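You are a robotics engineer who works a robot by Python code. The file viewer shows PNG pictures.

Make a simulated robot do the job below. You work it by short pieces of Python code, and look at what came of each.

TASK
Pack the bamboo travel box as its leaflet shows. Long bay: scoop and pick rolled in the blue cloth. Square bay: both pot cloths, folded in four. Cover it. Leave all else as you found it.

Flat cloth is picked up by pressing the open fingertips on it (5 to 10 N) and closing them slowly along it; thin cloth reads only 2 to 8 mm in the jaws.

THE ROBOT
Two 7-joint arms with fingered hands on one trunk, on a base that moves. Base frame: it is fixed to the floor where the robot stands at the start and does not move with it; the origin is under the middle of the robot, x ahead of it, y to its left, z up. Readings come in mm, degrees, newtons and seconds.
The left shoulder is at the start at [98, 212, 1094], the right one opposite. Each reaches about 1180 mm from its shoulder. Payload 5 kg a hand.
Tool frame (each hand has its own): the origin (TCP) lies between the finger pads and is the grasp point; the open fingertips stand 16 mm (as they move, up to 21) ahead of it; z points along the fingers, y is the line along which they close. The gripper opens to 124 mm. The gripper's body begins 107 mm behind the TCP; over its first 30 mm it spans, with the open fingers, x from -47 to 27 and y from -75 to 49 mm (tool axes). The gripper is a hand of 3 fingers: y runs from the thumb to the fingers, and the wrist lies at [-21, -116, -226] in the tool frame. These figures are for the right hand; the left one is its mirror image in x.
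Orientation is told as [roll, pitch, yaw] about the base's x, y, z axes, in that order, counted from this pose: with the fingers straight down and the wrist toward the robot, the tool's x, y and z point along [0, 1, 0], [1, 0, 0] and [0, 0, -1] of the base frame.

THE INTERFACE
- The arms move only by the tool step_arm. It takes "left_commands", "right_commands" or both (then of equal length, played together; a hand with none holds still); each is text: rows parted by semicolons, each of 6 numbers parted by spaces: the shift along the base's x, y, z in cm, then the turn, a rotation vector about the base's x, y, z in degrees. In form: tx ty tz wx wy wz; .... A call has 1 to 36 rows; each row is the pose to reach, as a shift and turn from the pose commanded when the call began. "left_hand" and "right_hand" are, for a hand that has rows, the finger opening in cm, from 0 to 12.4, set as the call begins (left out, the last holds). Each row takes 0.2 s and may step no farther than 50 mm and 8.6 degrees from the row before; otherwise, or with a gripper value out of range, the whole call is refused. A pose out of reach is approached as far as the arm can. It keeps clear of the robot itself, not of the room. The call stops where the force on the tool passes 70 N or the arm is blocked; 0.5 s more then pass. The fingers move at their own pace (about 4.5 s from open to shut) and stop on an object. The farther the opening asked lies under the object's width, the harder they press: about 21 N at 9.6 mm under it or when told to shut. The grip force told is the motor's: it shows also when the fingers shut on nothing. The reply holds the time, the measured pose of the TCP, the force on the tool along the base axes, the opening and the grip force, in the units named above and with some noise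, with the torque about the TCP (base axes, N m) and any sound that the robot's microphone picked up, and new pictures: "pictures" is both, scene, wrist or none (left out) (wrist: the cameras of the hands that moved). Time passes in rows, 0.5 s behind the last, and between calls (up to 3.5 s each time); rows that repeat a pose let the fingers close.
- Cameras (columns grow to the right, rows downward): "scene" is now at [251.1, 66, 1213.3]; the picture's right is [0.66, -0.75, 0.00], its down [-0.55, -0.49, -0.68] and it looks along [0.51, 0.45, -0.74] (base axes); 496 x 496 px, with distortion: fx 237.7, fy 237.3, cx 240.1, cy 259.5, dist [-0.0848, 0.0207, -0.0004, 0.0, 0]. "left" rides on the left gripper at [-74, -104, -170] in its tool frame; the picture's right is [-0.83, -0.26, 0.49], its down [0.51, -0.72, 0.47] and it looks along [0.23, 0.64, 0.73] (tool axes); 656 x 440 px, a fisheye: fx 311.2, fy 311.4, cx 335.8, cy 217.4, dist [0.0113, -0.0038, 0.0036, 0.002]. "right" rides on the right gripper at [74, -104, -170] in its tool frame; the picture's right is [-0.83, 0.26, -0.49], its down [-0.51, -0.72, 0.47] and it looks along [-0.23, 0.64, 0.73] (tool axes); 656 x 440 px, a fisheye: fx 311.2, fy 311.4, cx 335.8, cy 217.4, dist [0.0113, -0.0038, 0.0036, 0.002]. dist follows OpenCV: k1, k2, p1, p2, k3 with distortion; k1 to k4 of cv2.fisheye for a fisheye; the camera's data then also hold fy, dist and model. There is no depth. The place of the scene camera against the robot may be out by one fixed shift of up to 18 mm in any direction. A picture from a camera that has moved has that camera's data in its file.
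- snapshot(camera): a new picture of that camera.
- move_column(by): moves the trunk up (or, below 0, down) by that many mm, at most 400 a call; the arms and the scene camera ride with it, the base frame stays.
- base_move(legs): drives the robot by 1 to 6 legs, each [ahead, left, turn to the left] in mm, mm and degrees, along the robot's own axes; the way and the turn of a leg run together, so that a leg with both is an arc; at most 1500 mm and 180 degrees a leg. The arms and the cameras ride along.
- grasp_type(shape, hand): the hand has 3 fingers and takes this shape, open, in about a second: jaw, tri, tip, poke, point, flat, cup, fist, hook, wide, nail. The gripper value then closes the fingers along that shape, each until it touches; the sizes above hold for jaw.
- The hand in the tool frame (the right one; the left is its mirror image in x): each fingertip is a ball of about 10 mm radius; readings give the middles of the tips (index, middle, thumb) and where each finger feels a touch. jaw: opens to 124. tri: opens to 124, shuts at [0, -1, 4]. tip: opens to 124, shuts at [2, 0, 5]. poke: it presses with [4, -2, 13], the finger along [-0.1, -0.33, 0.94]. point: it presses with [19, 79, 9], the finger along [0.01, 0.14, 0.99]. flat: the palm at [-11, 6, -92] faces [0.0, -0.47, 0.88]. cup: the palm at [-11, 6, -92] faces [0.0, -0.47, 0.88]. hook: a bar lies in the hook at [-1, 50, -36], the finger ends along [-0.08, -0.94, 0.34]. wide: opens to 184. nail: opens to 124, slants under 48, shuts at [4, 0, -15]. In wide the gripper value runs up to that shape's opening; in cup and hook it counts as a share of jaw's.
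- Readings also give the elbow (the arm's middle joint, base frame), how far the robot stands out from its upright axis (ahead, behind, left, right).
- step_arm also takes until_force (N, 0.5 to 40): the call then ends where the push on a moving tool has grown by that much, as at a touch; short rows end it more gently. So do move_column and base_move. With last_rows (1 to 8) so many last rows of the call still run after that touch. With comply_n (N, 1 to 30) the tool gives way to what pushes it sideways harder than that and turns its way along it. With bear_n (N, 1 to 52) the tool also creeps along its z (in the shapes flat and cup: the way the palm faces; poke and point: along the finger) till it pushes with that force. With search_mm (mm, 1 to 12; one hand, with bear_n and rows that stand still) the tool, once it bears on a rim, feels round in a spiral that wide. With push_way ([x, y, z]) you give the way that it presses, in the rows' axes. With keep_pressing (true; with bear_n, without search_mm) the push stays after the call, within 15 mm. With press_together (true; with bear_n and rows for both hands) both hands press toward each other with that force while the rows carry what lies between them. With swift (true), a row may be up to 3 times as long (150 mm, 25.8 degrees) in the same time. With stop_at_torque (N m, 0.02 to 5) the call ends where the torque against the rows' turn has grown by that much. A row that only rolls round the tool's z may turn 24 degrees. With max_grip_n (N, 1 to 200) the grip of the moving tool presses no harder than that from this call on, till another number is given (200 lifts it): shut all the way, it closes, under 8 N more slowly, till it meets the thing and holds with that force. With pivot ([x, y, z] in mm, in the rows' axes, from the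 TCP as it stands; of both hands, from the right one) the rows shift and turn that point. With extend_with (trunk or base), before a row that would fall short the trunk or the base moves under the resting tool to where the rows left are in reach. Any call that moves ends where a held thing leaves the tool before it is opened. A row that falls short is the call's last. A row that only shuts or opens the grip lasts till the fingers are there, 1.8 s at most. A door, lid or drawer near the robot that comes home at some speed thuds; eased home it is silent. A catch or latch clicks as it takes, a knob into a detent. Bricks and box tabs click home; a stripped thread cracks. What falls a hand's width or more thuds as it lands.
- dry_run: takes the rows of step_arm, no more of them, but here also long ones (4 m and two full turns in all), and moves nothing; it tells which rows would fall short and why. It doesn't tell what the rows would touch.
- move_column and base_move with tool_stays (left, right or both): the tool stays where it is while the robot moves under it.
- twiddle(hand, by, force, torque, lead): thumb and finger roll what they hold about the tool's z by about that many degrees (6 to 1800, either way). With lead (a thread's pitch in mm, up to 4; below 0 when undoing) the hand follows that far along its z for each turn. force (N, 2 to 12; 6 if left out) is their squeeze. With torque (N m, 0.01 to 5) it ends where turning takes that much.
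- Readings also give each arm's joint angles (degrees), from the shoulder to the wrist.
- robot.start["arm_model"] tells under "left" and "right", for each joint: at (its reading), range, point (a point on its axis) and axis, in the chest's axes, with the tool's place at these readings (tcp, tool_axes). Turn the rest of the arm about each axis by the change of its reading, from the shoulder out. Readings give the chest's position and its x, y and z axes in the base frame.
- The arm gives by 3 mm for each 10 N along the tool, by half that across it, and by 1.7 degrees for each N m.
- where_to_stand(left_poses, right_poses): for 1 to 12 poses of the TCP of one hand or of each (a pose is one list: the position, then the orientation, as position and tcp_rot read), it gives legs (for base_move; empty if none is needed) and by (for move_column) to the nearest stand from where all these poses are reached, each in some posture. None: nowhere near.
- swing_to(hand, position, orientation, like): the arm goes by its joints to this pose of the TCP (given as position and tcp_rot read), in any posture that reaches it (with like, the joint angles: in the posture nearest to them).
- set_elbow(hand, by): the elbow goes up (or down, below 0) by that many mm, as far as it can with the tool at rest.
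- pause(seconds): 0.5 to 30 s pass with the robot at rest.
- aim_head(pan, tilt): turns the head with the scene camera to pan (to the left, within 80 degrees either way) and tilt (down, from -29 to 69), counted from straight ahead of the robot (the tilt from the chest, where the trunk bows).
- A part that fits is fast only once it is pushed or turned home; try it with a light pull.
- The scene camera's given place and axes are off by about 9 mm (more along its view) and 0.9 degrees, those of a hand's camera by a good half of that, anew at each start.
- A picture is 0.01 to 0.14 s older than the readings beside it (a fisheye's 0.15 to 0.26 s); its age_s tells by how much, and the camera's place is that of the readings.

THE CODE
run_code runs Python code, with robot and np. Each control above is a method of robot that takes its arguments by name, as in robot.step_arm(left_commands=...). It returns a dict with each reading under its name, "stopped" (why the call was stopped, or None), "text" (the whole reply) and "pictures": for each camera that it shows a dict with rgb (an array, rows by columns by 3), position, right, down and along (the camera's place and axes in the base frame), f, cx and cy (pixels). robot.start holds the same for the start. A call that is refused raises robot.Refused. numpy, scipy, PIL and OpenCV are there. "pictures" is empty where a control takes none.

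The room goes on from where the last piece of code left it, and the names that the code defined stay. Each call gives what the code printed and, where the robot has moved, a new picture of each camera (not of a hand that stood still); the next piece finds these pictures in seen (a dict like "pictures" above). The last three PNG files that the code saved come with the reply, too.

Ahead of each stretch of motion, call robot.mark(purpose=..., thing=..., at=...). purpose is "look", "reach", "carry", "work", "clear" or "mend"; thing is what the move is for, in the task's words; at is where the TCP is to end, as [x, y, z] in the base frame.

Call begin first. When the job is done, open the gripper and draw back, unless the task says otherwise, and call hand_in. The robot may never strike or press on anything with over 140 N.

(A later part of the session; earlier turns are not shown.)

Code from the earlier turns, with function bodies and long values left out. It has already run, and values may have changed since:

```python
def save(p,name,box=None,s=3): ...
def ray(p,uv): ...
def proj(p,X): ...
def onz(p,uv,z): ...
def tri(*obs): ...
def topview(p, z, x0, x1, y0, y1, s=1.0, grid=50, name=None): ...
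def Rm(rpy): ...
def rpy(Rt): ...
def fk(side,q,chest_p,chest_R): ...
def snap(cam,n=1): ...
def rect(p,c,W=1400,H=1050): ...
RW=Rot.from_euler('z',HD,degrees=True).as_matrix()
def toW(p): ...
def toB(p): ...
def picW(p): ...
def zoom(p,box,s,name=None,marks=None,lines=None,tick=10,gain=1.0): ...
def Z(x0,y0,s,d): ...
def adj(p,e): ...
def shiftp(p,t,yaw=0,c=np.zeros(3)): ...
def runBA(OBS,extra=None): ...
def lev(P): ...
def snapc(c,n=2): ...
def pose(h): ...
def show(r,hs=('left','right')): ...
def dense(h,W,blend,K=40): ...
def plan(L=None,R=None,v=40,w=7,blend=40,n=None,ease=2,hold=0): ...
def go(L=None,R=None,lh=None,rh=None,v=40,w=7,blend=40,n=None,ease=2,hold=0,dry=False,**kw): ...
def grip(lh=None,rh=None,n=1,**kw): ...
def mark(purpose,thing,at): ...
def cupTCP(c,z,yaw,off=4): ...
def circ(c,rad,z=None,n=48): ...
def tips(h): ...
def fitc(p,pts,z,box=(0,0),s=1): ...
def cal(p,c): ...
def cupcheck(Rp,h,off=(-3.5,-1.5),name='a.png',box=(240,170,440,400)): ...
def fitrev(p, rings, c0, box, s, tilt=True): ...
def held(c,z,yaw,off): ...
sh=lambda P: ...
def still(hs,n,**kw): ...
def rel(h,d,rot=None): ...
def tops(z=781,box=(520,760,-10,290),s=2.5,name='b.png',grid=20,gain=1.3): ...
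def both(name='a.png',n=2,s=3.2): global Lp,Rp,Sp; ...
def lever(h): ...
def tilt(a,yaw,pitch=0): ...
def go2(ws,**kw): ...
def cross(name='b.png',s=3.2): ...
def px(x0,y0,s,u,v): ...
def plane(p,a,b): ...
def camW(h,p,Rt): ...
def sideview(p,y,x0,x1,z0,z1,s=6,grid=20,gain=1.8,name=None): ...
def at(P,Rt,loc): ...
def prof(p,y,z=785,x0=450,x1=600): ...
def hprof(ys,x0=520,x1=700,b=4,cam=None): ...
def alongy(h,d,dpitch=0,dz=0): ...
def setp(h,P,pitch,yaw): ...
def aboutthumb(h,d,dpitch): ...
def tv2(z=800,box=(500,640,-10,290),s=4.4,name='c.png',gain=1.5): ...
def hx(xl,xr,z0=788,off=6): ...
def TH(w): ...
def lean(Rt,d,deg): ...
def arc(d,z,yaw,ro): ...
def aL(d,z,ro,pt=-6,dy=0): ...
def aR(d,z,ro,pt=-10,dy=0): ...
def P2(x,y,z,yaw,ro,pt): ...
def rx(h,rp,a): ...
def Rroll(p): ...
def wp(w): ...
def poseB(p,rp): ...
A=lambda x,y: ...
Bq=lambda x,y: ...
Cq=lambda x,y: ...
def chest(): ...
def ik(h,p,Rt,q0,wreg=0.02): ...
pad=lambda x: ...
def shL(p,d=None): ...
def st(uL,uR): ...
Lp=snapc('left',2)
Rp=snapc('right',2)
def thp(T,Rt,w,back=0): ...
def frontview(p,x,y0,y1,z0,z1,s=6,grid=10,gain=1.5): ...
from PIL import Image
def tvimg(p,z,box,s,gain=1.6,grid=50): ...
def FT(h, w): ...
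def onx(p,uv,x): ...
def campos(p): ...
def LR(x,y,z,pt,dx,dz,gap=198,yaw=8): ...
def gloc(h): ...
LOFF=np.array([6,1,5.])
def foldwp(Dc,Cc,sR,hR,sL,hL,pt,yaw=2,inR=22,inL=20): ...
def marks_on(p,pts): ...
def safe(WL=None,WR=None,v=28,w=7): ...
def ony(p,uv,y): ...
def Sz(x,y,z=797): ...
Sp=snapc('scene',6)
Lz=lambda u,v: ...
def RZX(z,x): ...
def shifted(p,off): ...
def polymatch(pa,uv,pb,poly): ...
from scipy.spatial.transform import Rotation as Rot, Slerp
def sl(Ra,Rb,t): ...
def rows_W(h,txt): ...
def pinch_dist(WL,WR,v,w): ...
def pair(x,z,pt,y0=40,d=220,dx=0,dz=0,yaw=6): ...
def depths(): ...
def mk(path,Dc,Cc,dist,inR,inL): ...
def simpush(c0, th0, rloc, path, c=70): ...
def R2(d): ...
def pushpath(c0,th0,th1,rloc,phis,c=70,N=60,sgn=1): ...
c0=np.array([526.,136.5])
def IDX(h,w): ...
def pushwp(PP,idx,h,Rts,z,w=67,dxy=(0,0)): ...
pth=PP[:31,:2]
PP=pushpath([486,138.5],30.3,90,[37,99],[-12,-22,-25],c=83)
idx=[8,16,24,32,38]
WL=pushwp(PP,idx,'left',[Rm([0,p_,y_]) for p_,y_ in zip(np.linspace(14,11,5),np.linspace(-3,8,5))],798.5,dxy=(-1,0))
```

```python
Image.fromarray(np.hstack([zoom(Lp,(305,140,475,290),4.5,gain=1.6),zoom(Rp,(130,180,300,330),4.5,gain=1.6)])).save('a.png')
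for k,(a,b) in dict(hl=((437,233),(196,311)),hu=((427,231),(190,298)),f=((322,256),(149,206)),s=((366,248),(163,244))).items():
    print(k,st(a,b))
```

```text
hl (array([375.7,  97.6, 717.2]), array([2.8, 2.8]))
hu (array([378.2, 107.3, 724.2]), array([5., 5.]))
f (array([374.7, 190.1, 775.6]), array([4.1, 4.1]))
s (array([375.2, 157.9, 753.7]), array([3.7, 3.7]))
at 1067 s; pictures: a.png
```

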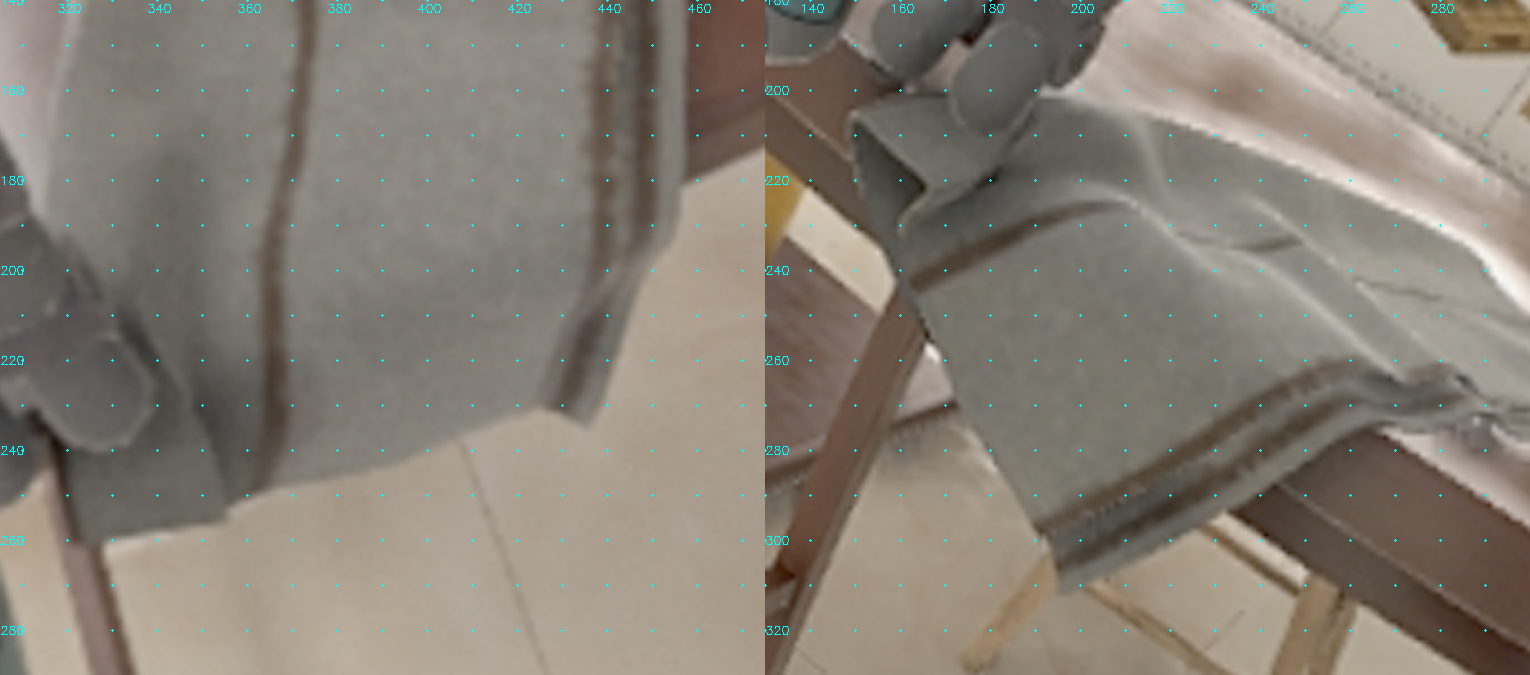

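```python
def spheres(h,p,Rt,w=40):
    m=1 if h=='right' else -1
    S_=[((74,-104,-170),24),((45,-106,-180),12),((15,-108,-190),12),((-21,-116,-226),48),((-15,-70,-165),36),((-8,-20,-110),36),((-5,20,-85),34),
        ((12,w/2+25,-55),14),((10,w/2+20,-25),13),((9,w/2+9,4.5),10),((-16,w/2+10,5),10),((-18,w/2+25,-55),14),((0,-w/2-11,4),10),((0,-w/2-24,-28),14),((0,-w/2-25,-70),20)]
    return np.array([p+Rt@(np.array(c,float)*[m,1,1]) for c,_ in S_]),np.array([r_ for _,r_ in S_])
def rowposes(WL,WR,v,w,**k):
    kw=plan(WL,WR,v,w,**k); res={}
    n=len(list(kw.values())[0].split(';'))
    for h in ('left','right'):
        p0,Ra=pose(h)
        if h+'_commands' not in kw: res[h]=[(p0,Ra)]*n; continue
        rows=np.array([[float(x) for x in r_.split()] for r_ in kw[h+'_commands'].split(';')])
        res[h]=[(p0+RW.T@r_[:3]*10,Rot.from_rotvec(np.radians(RW.T@r_[3:])).as_matrix()@Ra) for r_ in rows]
    return res
def gap(pl,pr,wl=40,wr=40):
    A,ra=spheres('left',pl[0]-LOFF,pl[1],wl); B_,rb=spheres('right',pr[0],pr[1],wr)
    D=np.linalg.norm(A[:,None]-B_[None],axis=2)-ra[:,None]-rb[None]; i,j=np.unravel_index(D.argmin(),D.shape)
    return round(D.min()),int(i),int(j)
def gaps(WL,WR,v,w,wl=40,wr=40,**k):
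    res=rowposes(WL,WR,v,w,**k); return [gap(a,b,wl,wr) for a,b in zip(res['left'],res['right'])]
RLp=Rm([0,-58,-42]); RRp=Rm([0,-70,-6])
WL=[at([392,186,822],Rm([0,2,0]),IDX('left',67)), at([368,215,835],Rm([0,-30,-25]),IDX('left',67)), thp([338,228,745],RLp,67)]
WR=[thp([305,30,785],Rm([0,-50,10]),50),thp([318,75,735],Rm([0,-62,2]),75),thp([338,110,703],RRp,88)]
print(gaps(WL,WR,25,6,67,70)); print(safe(WL,WR,25,6))
print([ (t_[0]+t_[1]@np.array(TH(67))).round() for t_ in rowposes(WL,WR,25,6)['left']])
```

```text
[(70, 0, 6), (79, 0, 6), (92, 0, 6), (102, 0, 6), (112, 0, 6), (113, 8, 9), (111, 8, 8), (108, 8, 8), (104, 8, 8), (100, 8, 8), (95, 8, 8), (88, 9, 8), (78, 9, 8), (68, 9, 8), (58, 9, 8), (51, 9, 8), (48, 9, 8)]
True
[array([310., 170., 817.]), array([308., 180., 820.]), array([305., 195., 823.]), array([303., 204., 820.]), array([302., 212., 816.]), array([302., 220., 812.]), array([302., 228., 807.]), array([302., 236., 802.]), array([304., 241., 796.]), array([306., 246., 791.]), array([309., 247., 784.]), array([314., 247., 777.]), array([319., 243., 769.]), array([325., 238., 760.]), array([332., 233., 753.]), array([336., 229., 747.]), array([338., 228., 745.])]
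at 1067 s; pictures: scene
```

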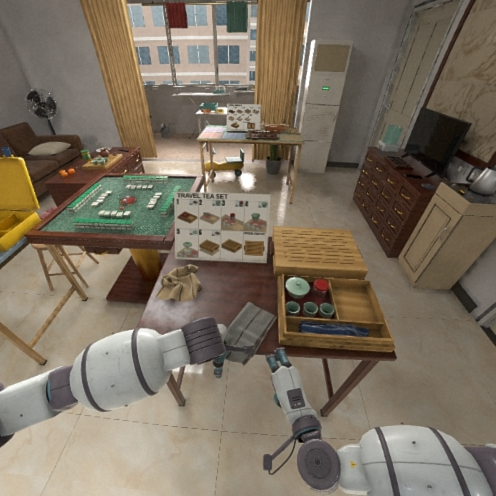

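```python
mark('reach','grey pot cloth',WR[-1][0])
r=go(WL,WR,rh=90,v=25,w=6)
print(tips('left'),tips('right'))
both('a.png',2)
Image.fromarray(np.hstack([zoom(Lp,(260,130,500,400),3.2,gain=1.6,marks=list(tips('left'))),zoom(Rp,(170,110,410,380),3.2,gain=1.6,marks=list(tips('right')))])).save('a.png')
```

```text
L p [352.9 214.4 784.6] rpy [ -0.2 -58.  -42. ] F [1.5 0.9 1.7] T [ 18.  22. -39.] w 67.2 g 0.0 elb [ -42.  668. 1080.]
R p [353.4 107.7 755.7] rpy [  0.5 -69.9  -6.3] F [ 1.2 -1.7 -1.2] T [ -5. -21.  39.] w 91.2 g 0.0 elb [  62. -272.  943.]
t 1070.7 stopped: None ["left joints allow a turn about the tool's z of: [120.0, -220.0]", "right joints allow a turn about the tool's z of: [80.0, -260.0]"]
[[367.2 188.6 819.3]
 [384.  207.7 818.8]
 [336.8 229.2 744.1]] [[377.5 113.2 804.5]
 [374.9  88.7 804. ]
 [338.3 110.  702. ]]
at 1071 s; pictures: scene, right, left, a.png
```

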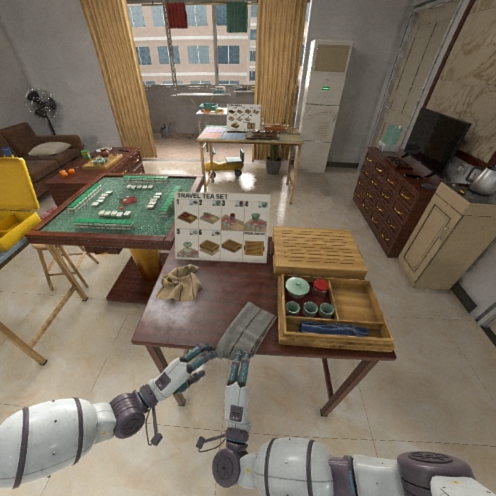

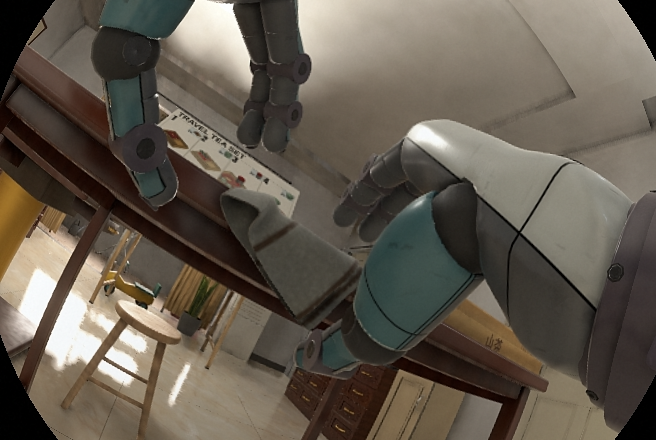

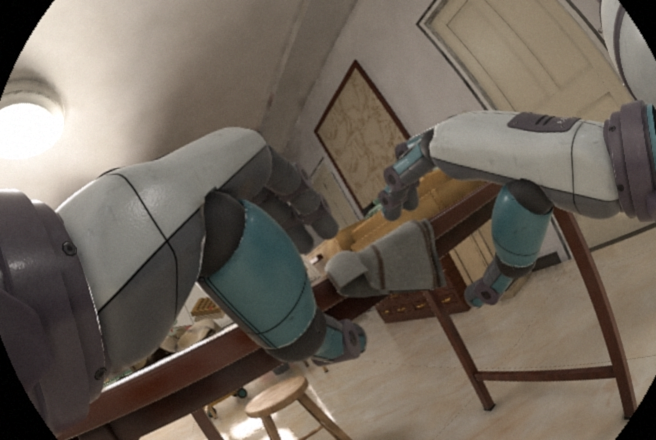

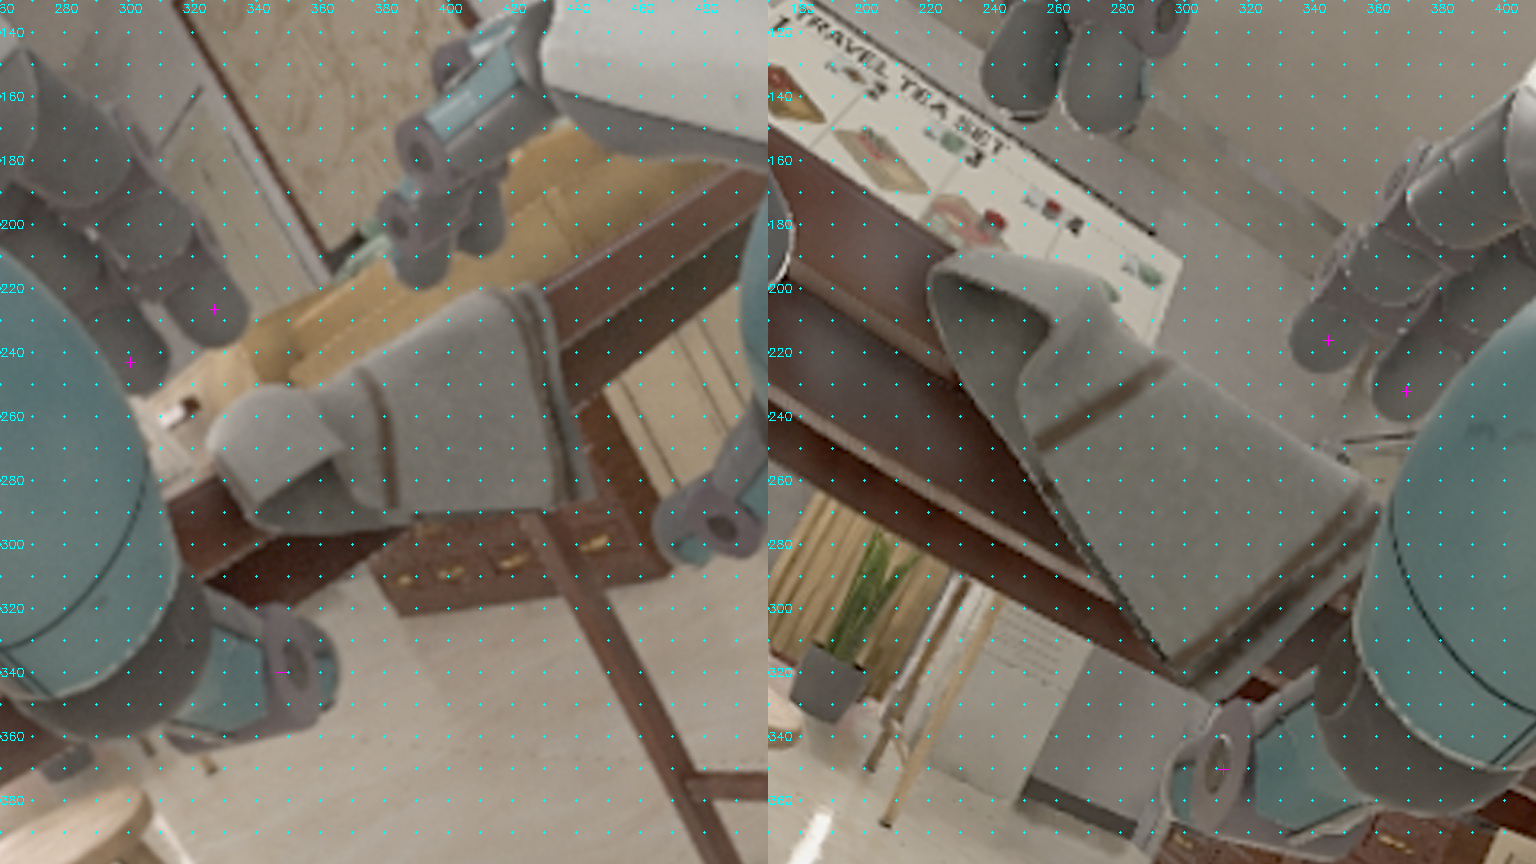

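```python
for k,(a,b) in dict(hl=((445,287),(304,327)),hu=((436,289),(295,317)),f=((341,294),(221,200)),s=((383,289),(254,249)),dent=((363,273),(257,213))).items():
    print(k,st(a,b))
print('thumb R by L', onx(shL(Lp),(474,295),338.3), 'L thumb by R', onx(Rp,(158,186),331))
# table edge lines in right cam
for uv in ((180,180),(200,192)): print('top edge',onz(Rp,uv,779.5))
for uv in ((180,206),(215,228)): print('under edge',onx(Rp,uv,399))
for x_ in (410,425,440): print('apron bottom',[onx(Rp,uv,x_).round() for uv in ((180,264),(260,305))])
print(campos(Lp) if 0 else Lp['position'],Rp['position'])
for uv in ((304,327),(295,317),(254,249),(221,200)): print(uv,[onx(Rp,uv,x_).round() for x_ in (370,380)])
```

```text
hl (array([376. , 103.8, 714.7]), array([1.9, 1.9]))
hu (array([377.9, 112.9, 718.3]), array([1.7, 1.7]))
f (array([372.4, 200.5, 762.5]), array([1.3, 1.3]))
s (array([377.5, 163. , 747. ]), array([1.7, 1.7]))
dent (array([372.1, 174.7, 768.2]), array([1.1, 1.1]))
thumb R by L [338.3 109.5 704.1] L thumb by R [331.  234.  739.2]
top edge [473.3 248.2 779.5]
top edge [468.8 224.1 779.5]
under edge [399.  225.5 746.9]
under edge [399.  194.3 747.1]
apron bottom [array([410., 204., 711.]), array([410., 133., 713.])]
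apron bottom [array([425., 204., 710.]), array([425., 129., 713.])]
apron bottom [array([440., 204., 710.]), array([440., 125., 714.])]
[153.4 294.5 785.2] [163.7 199.2 712.1]
(304, 327) [array([370., 108., 713.]), array([380., 103., 713.])]
(295, 317) [array([370., 117., 717.]), array([380., 113., 717.])]
(254, 249) [array([370., 165., 744.]), array([380., 164., 746.])]
(221, 200) [array([370., 201., 761.]), array([380., 201., 763.])]
at 1071 s; pictures: none, as the robot has not moved
```

```python
RL2=Rm([0,-50,-42]); RR2=Rm([0,-50,-6])
WL1=[thp([389,187,744],RLp,67)]; WR1=[thp([388,113,702],RRp,91)]
print(gaps(WL1,WR1,15,6,67,91)[-1], gap(thp([389,187,776],RL2,30),thp([349,113,770],RR2,36),30,36), gap(thp([389,187,788],RL2,0),thp([349,113,783],RR2,0),0,0))
if safe(WL1,WR1,15,6):
    mark('reach','grey pot cloth',WR1[-1][0])
    r=go(WL1,WR1,v=14,w=6,until_force=6)
    print(tips('left'),tips('right'))
    both('a.png',2)
    Image.fromarray(np.hstack([zoom(Lp,(260,130,500,400),3.2,gain=1.6,marks=list(tips('left'))),zoom(Rp,(170,130,410,400),3.2,gain=1.6,marks=list(tips('right')))])).save('a.png')
```

```text
(8, 9, 8) (4, 0, 0) (11, 0, 0)
L p [404.  173.6 784.5] rpy [ -0.3 -57.9 -41.8] F [1.2 0.9 1.4] T [ 12.  18. -34.] w 67.2 g 0.0 elb [ -10.  638. 1051.]
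R p [403.3 111.8 756.3] rpy [  0.5 -69.9  -6.7] F [ 1.3 -1.9 -1.3] T [ -8. -22.  45.] w 91.2 g 0.0 elb [  84. -260.  947.]
t 1074.0 stopped: None ["left joints allow a turn about the tool's z of: [130.0, -240.0]", "right joints allow a turn about the tool's z of: [50.0, -260.0]"]
[[418.5 147.8 819.2]
 [435.2 167.  818.6]
 [387.9 188.5 744.1]] [[427.4 117.2 805.1]
 [424.7  92.6 804.6]
 [388.2 114.2 702.6]]
at 1074 s; pictures: scene, right, left, a.png
```

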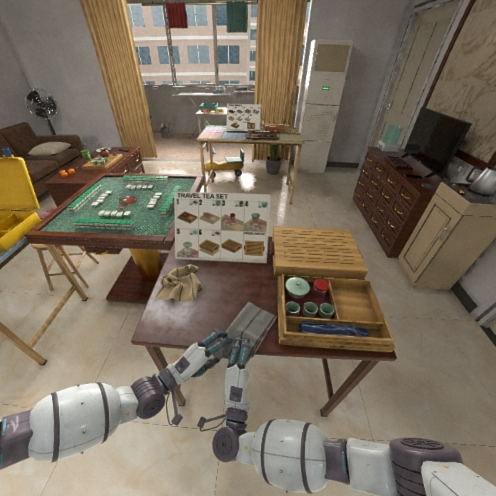

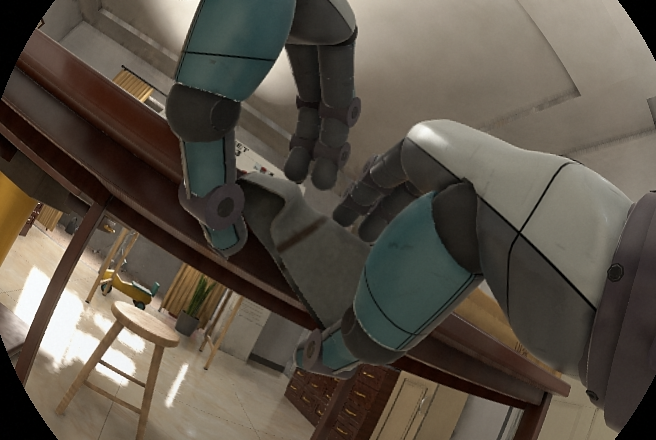

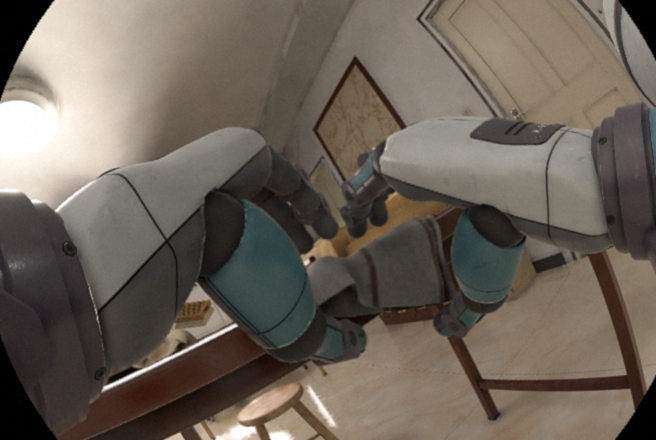

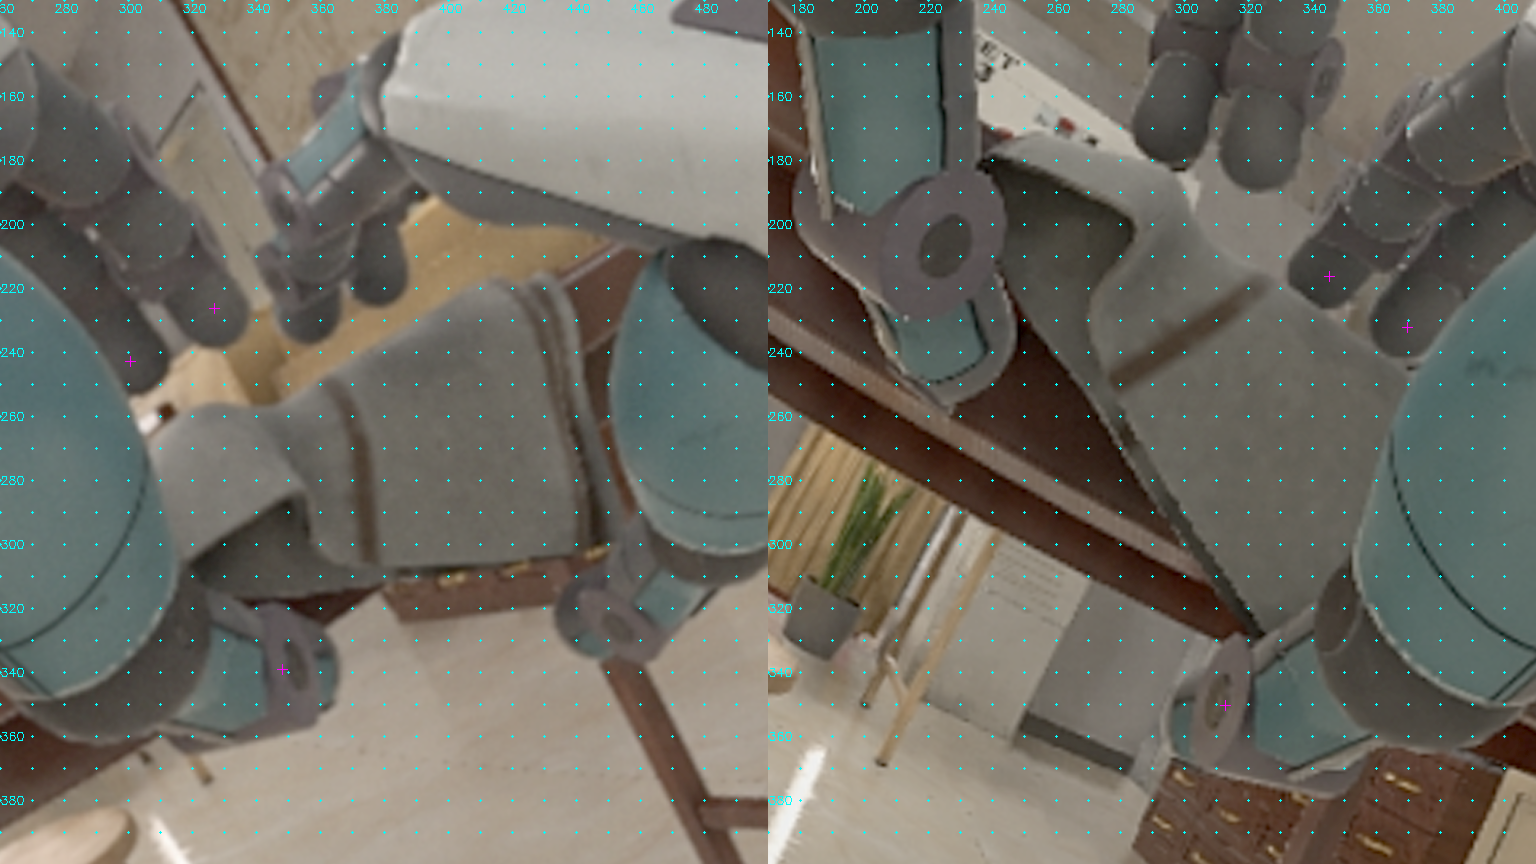

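```python
WR=[thp([384,114,714],Rm([0,-68,-6]),82),thp([372,114,729],Rm([0,-63,-6]),68),thp([360,114,749],Rm([0,-57,-6]),52),thp([351,114,771],RR2,36)]
WL=[thp([388.5,188,752],Rm([0,-57,-42]),60),thp([388,189,761],Rm([0,-55,-42]),48),thp([387.5,190,769],Rm([0,-52,-42]),38),thp([387,190,776],RL2,36)]
print(gaps(WL,WR,15,6,50,60,n=10,ease=1))
if safe(WL,WR,15,6):
    mark('reach','grey pot cloth',WR[-1][0])
    r=go(WL,WR,lh=36,rh=36,n=10,ease=1,blend=10)
    print(tips('left'),tips('right'))
    both('a.png',2)
    Image.fromarray(np.hstack([zoom(Lp,(260,130,500,400),3.2,gain=1.6,marks=list(tips('left'))),zoom(Rp,(170,130,410,400),3.2,gain=1.6,marks=list(tips('right')))])).save('a.png')
```

```text
[(9, 9, 8), (11, 9, 8), (13, 9, 8), (16, 9, 8), (13, 0, 0), (10, 0, 0), (7, 0, 0), (5, 0, 0), (4, 0, 0), (4, 0, 0)]
L p [398.7 179.7 800.9] rpy [  0.3 -50.4 -42.3] F [1.1 0.5 1.3] T [ 12.  20. -27.] w 34.6 g 0.1 elb [ -28.  655. 1065.]
R p [367.1 111.7 795.1] rpy [ -0.3 -50.3  -5.5] F [ 1.1 -1.4 -0.7] T [ 3. -5. 29.] w 37.6 g 0.0 elb [  72. -310.  961.]
t 1076.3 stopped: stopped in row 10 (left hand): the held thing left the tool; the commanded pose is now the measured one ["left joints allow a turn about the tool's z of: [110.0, -180.0]", "right joints allow a turn about the tool's z of: [120.0, -290.0]", 'stopped in row 10 (left hand): the held thing left the tool; the commanded pose is now the measured one']
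[[408.4 158.9 819.2]
 [425.9 176.5 819.5]
 [387.2 190.5 775.8]] [[389.5 119.  813.5]
 [386.   94.9 813.1]
 [351.2 112.6 770.6]]
at 1077 s; pictures: scene, right, left, a.png
```

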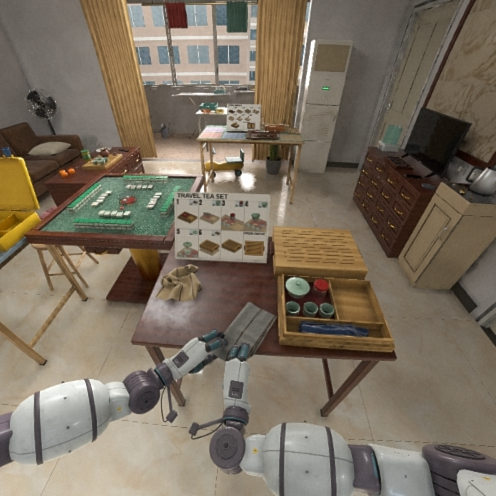

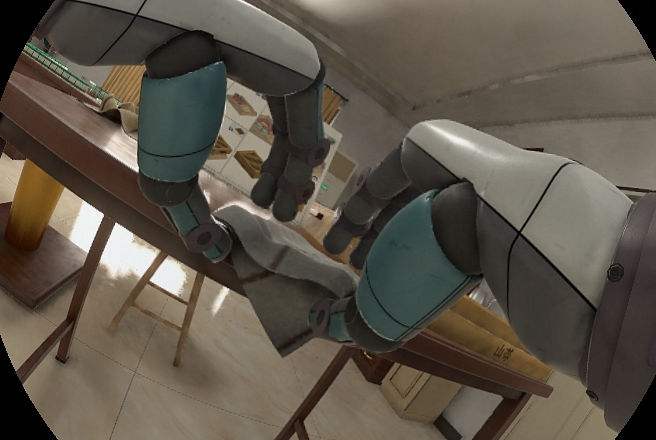

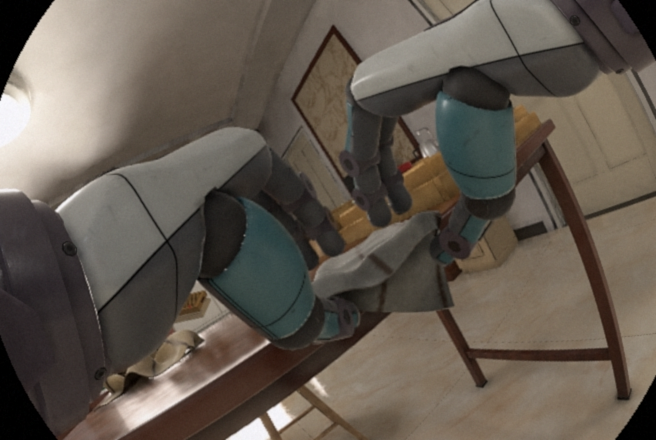

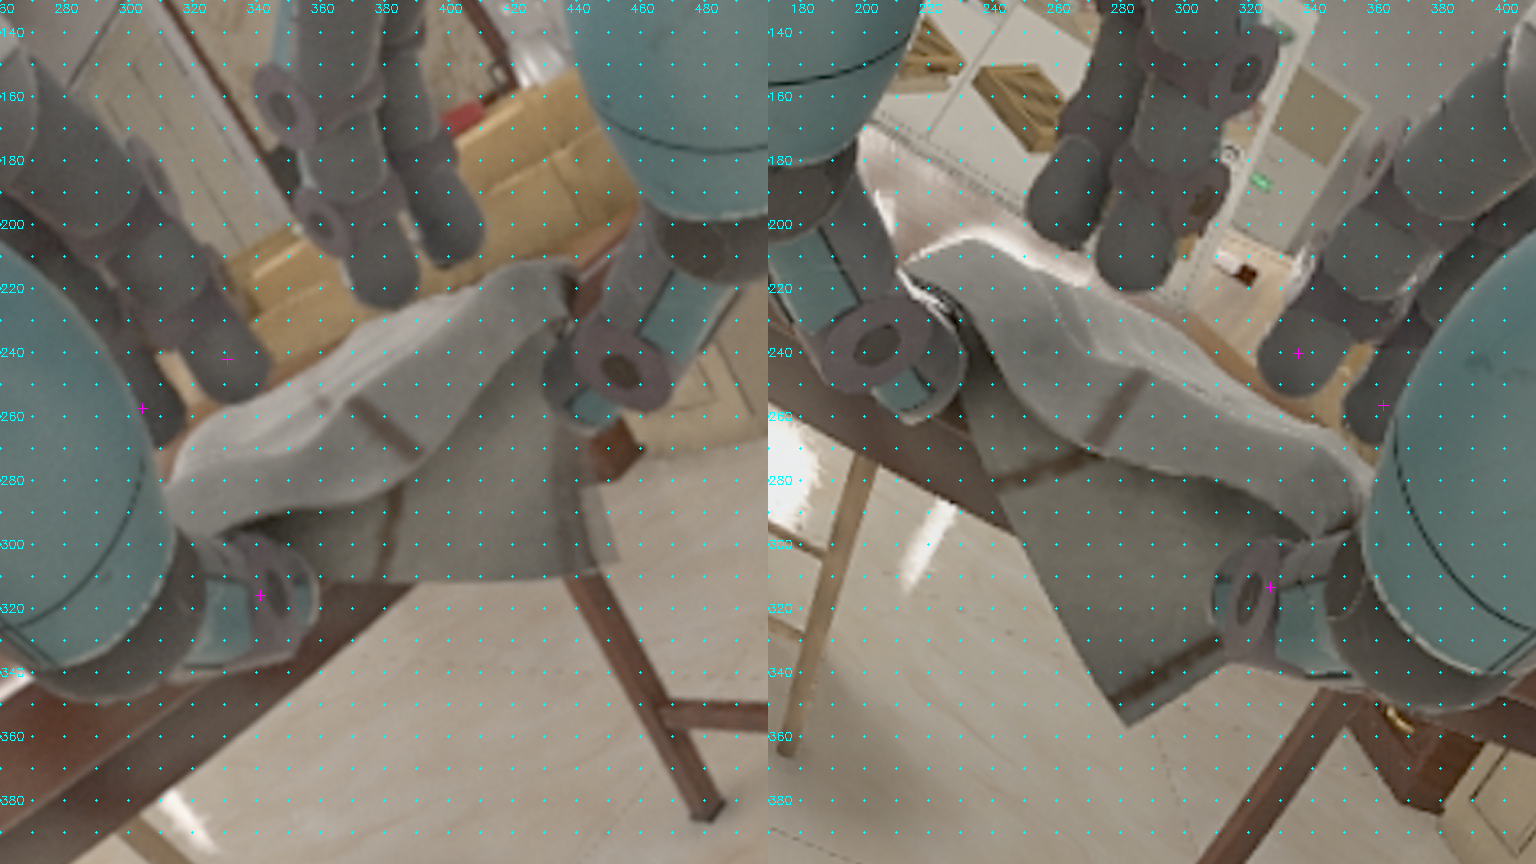

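```python
Ls=shL(Lp)
print('apron',[onz(Ls,uv,711).round() for uv in ((300,381),(330,358),(388,313))])
for k,(a,b) in dict(hl=((453,306),(282,357)),s=((379,311),(241,282)),su=((391,272),(272,271))).items():
    print(k,st(a,b))
print([onx(Rp,(282,357),x_).round() for x_ in (370,380,390)],[onx(Ls,(453,306),x_).round() for x_ in (370,380,390)])
print([onx(Rp,(312,332),x_).round() for x_ in (380,390)],[onx(Ls,(444,270),x_).round() for x_ in (380,390)])
Image.fromarray(np.hstack([zoom(Lp,(390,190,490,320),6.5,gain=2.2),zoom(Rp,(265,250,385,380),6.5,gain=2.2)])).save('a.png')
```

```text
apron [array([493., 223., 711.]), array([494., 184., 711.]), array([488., 103., 711.])]
hl (array([367.3, 115.9, 723.1]), array([1.8, 1.8]))
s (array([376. , 166.9, 757.8]), array([1., 1.]))
su (array([351.3, 158.5, 780.5]), array([1., 1.]))
[array([370., 115., 720.]), array([380., 110., 715.]), array([390., 106., 709.])] [array([370., 114., 724.]), array([380., 106., 718.]), array([390.,  98., 712.])]
[array([380., 100., 744.]), array([390.,  95., 741.])] [array([380.,  96., 747.]), array([390.,  87., 743.])]
at 1077 s; pictures: a.png
```

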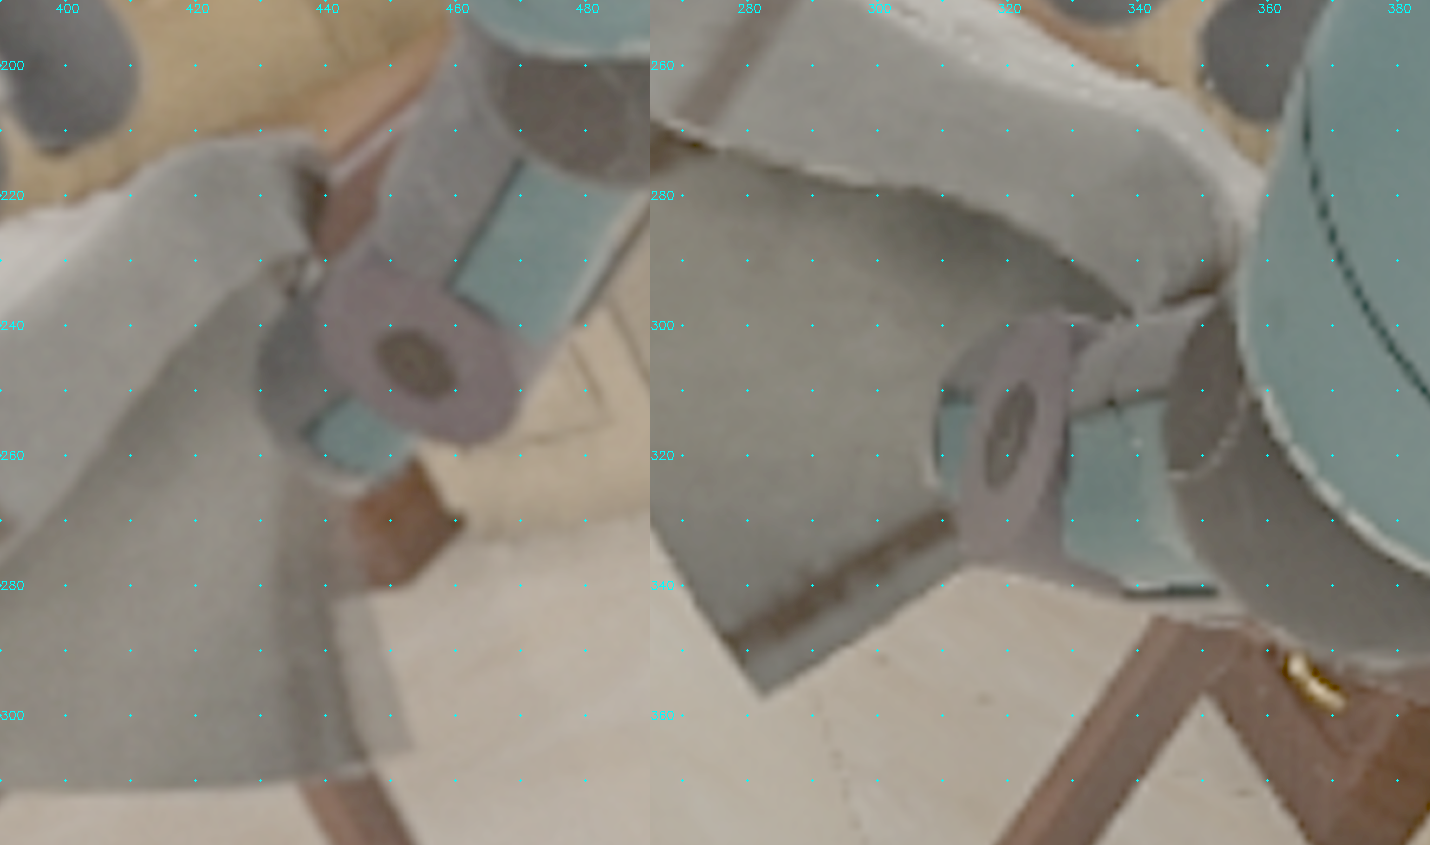

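```python
WL=[thp([387,190,779],RL2,20),thp([387,190,782],RL2,5),thp([387,190,783],RL2,2),thp([387,190,783],RL2,2),thp([387,190,783],RL2,2)]
WR=[thp([352,116,752],Rm([0,-56,-6]),54),thp([348,118,725],Rm([0,-64,-6]),72),thp([348,120,702],Rm([0,-70,-6]),90),thp([366,121,699],Rm([0,-70,-6]),93),thp([393,121,701],Rm([0,-70,-6]),93)]
print(gaps(WL,WR,15,6,5,90,n=17,ease=1))
if safe(WL,WR,15,6):
    mark('mend','grey pot cloth',WR[-1][0])
    r=go(WL,WR,lh=0,rh=93,n=17,ease=1,blend=10,max_grip_n=16)
    print(tips('left'),tips('right'))
    both('a.png',2)
    Image.fromarray(np.hstack([zoom(Lp,(260,130,500,400),3.2,gain=1.8,marks=list(tips('left'))),zoom(Rp,(170,130,410,400),3.2,gain=1.8,marks=list(tips('right')))])).save('a.png')
```

```text
[(6, 0, 0), (7, 0, 0), (12, 0, 0), (18, 0, 0), (26, 0, 0), (32, 8, 8), (30, 8, 8), (29, 8, 8), (28, 8, 8), (27, 8, 8), (26, 8, 8), (26, 8, 7), (25, 8, 7), (24, 8, 7), (23, 8, 7), (24, 8, 7), (24, 8, 7)]
L p [390.6 186.7 795.8] rpy [ -0.1 -50.2 -42. ] F [1.9 0.2 4.1] T [ 13.  13. -32.] w 0.0 g 15.7 elb [ -31.  659. 1070.]
R p [408.6 119.2 756.2] rpy [ -0.2 -69.9  -5.7] F [ 1.4 -1.9 -1.1] T [ -7. -19.  44.] w 90.6 g 0.0 elb [  84. -253.  945.]
t 1081.0 stopped: None ["left joints allow a turn about the tool's z of: [110.0, -190.0]", "right joints allow a turn about the tool's z of: [70.0, -240.0]"]
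[[388.2 175.2 796.1]
 [407.7 192.6 796.9]
 [388.5 190.2 784.3]] [[433.1 125.8 807.4]
 [430.8 101.  807.9]
 [392.  121.  701.7]]
at 1081 s; pictures: scene, right, left, a.png
```

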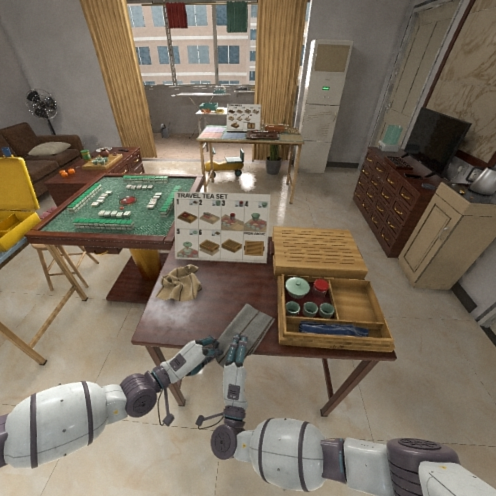

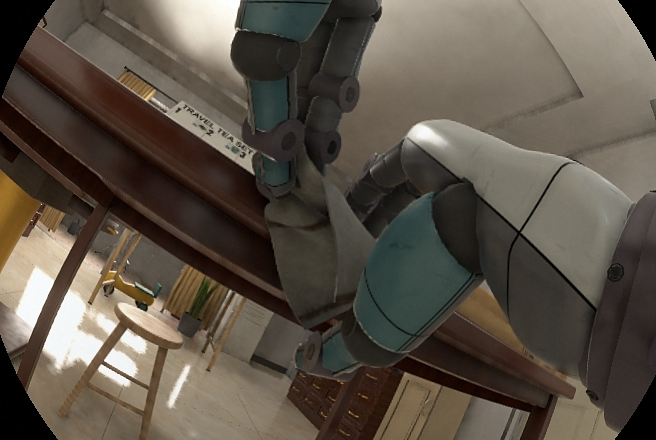

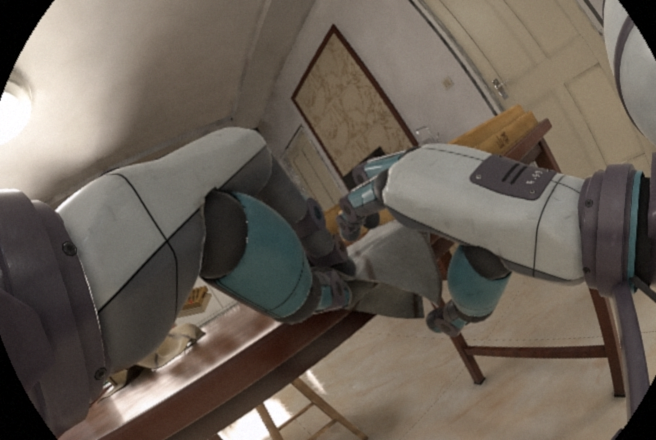

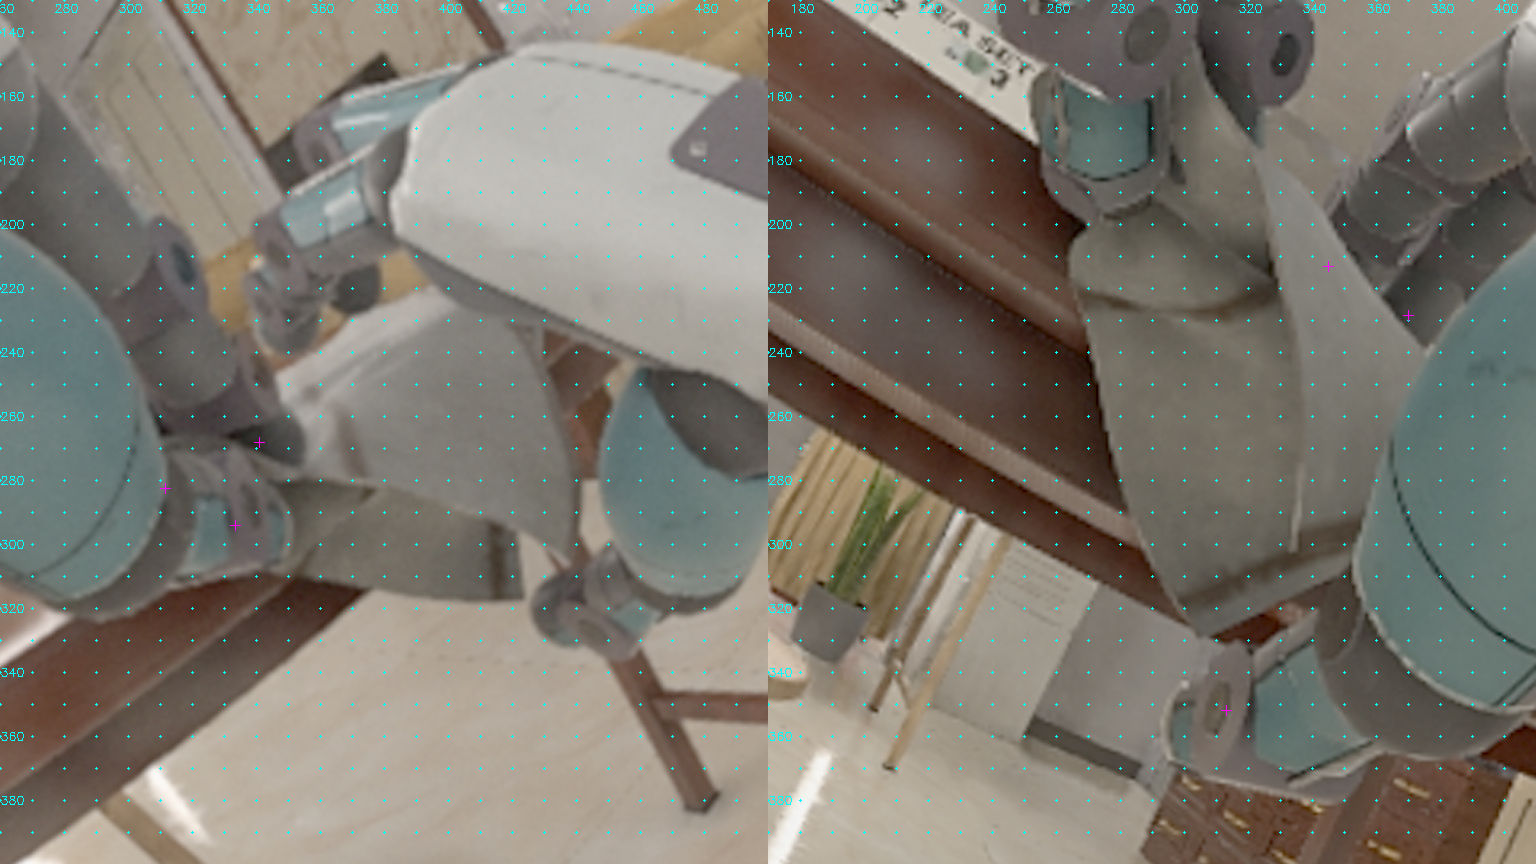

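```python
Ls=shL(Lp)
for k,(a,b) in dict(hl=((424,317),(305,329)),hu=((437,305),(333,303)),sl=((350,309),(267,222)),su=((372,279),(324,180))).items():
    print(k,st(a,b))
print('R thumb by L',onx(Ls,(434,320),392))
print([onx(Rp,(305,329),x_).round() for x_ in (370,380,390,400)],[onx(Ls,(424,317),x_).round() for x_ in (370,380,390,400)])
Image.fromarray(np.hstack([zoom(Lp,(330,220,470,350),5.5,gain=2.2),zoom(Rp,(250,130,380,345),5.5*130/215*1.0,gain=2.2)[:715]]) if 0 else zoom(Lp,(320,220,480,350),7,gain=2.2)).save('a.png')
Image.fromarray(zoom(Sp,(190,300,290,400),9,gain=1.5,tick=0)).save('b.png')
```

```text
hl (array([395.1, 129.1, 713.3]), array([2., 2.]))
hu (array([358.9, 138. , 731.1]), array([1.8, 1.8]))
sl (array([397.2, 180.6, 759.1]), array([2., 2.]))
su (array([350.3, 175.8, 779.1]), array([0.5, 0.5]))
R thumb by L [392.  121.7 706.2]
[array([370., 143., 713.]), array([380., 138., 713.]), array([390., 134., 713.]), array([400., 129., 713.])] [array([370., 143., 726.]), array([380., 137., 721.]), array([390., 130., 716.]), array([400., 124., 711.])]
at 1081 s; pictures: a.png, b.png
```

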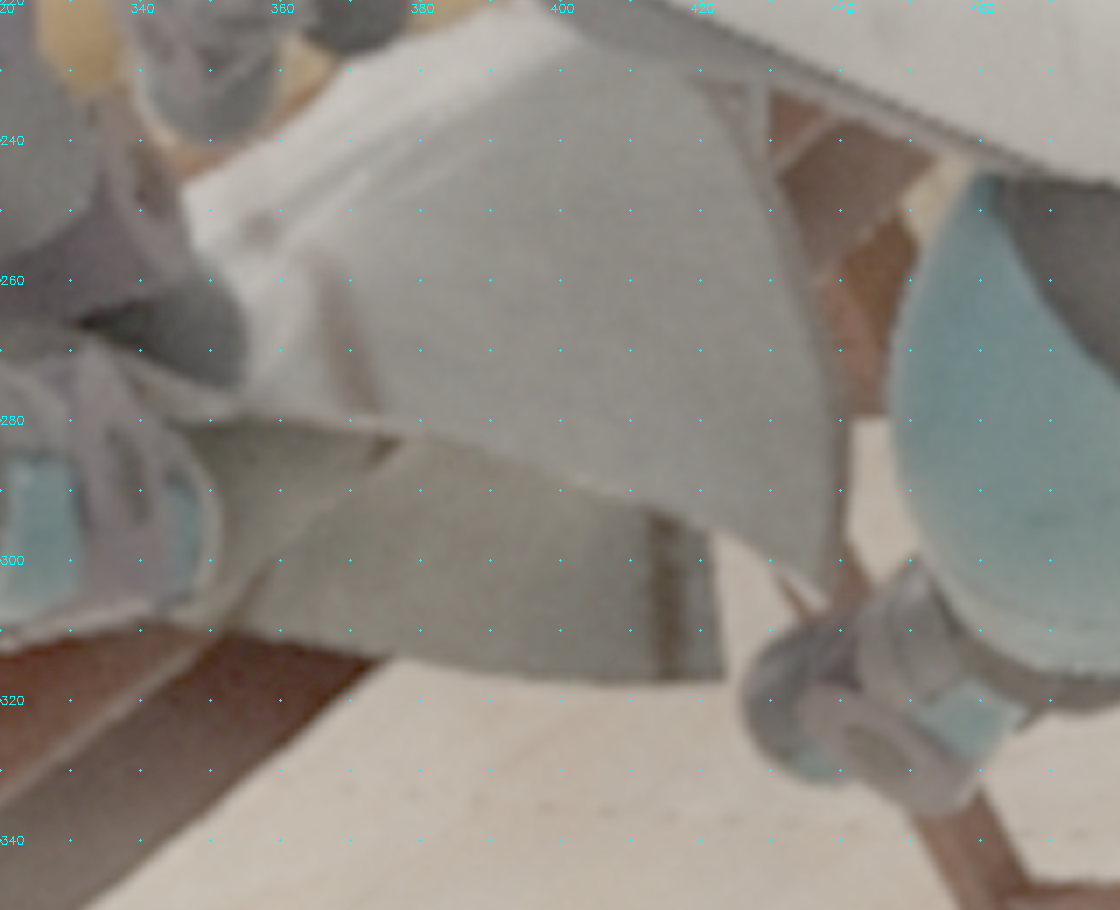

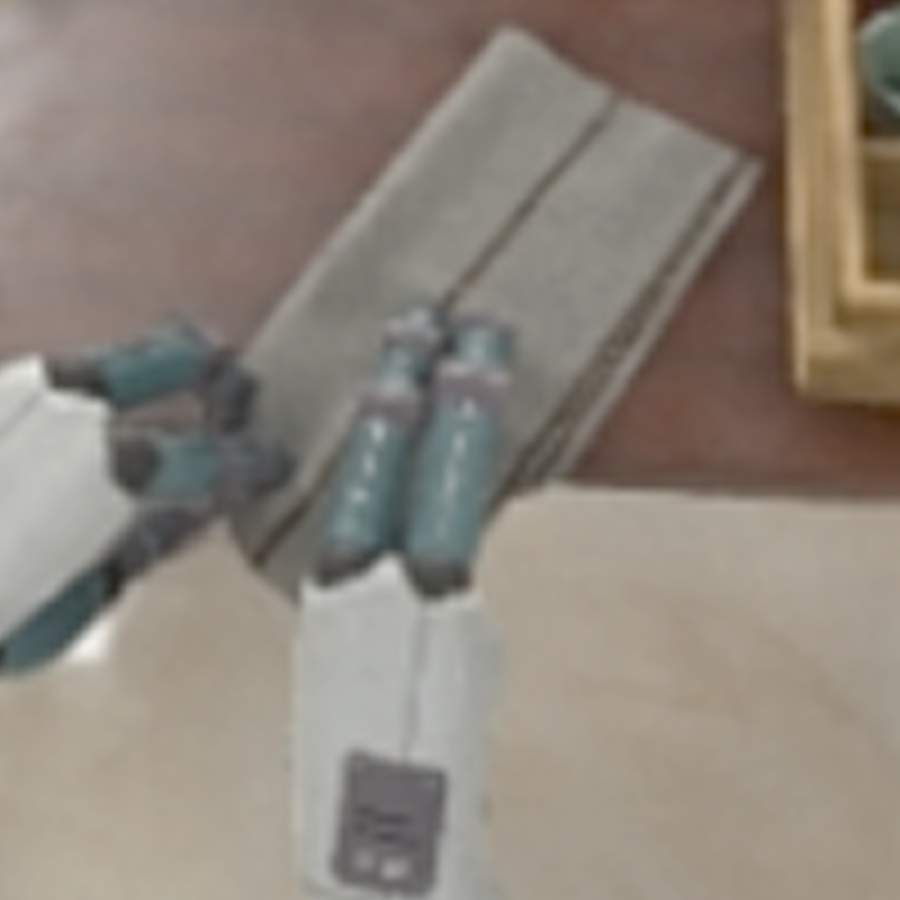

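```python
Rh=Rm([0,-86,-4])
WR=[thp([394,124,697],Rm([0,-76,-5]),91),thp([404,128,696],Rm([0,-83,-4]),91),thp([417,128,699],Rh,91),thp([417,128,708],Rh,91)]
print(gaps(None,WR,12,5,2,91))
if safe(None,WR,12,5):
    mark('mend','grey pot cloth',WR[-1][0])
    r=go(None,WR,v=12,w=5,blend=8,until_force=5)
    print(tips('right'))
    both('a.png',2)
    Image.fromarray(np.hstack([zoom(Lp,(300,180,500,380),3.8,gain=2),zoom(Rp,(220,170,420,370),3.8,gain=2)])).save('a.png')
```

```text
[(24, 8, 7), (20, 8, 7), (17, 8, 7), (15, 8, 7), (13, 8, 7), (14, 8, 7), (15, 8, 7)]
R p [416.8 127.4 764.1] rpy [  2.9 -85.9  -7. ] F [ 1.6 -2.  -1.4] T [-16. -29.  43.] w 90.6 g 0.1 elb [  84. -213.  936.]
t 1083.0 stopped: None ["right joints allow a turn about the tool's z of: [50.0, -220.0]"]
[[426.1 135.6 819.9]
 [424.3 110.7 820.4]
 [415.7 127.8 707.1]]
at 1083 s; pictures: scene, right, a.png
```

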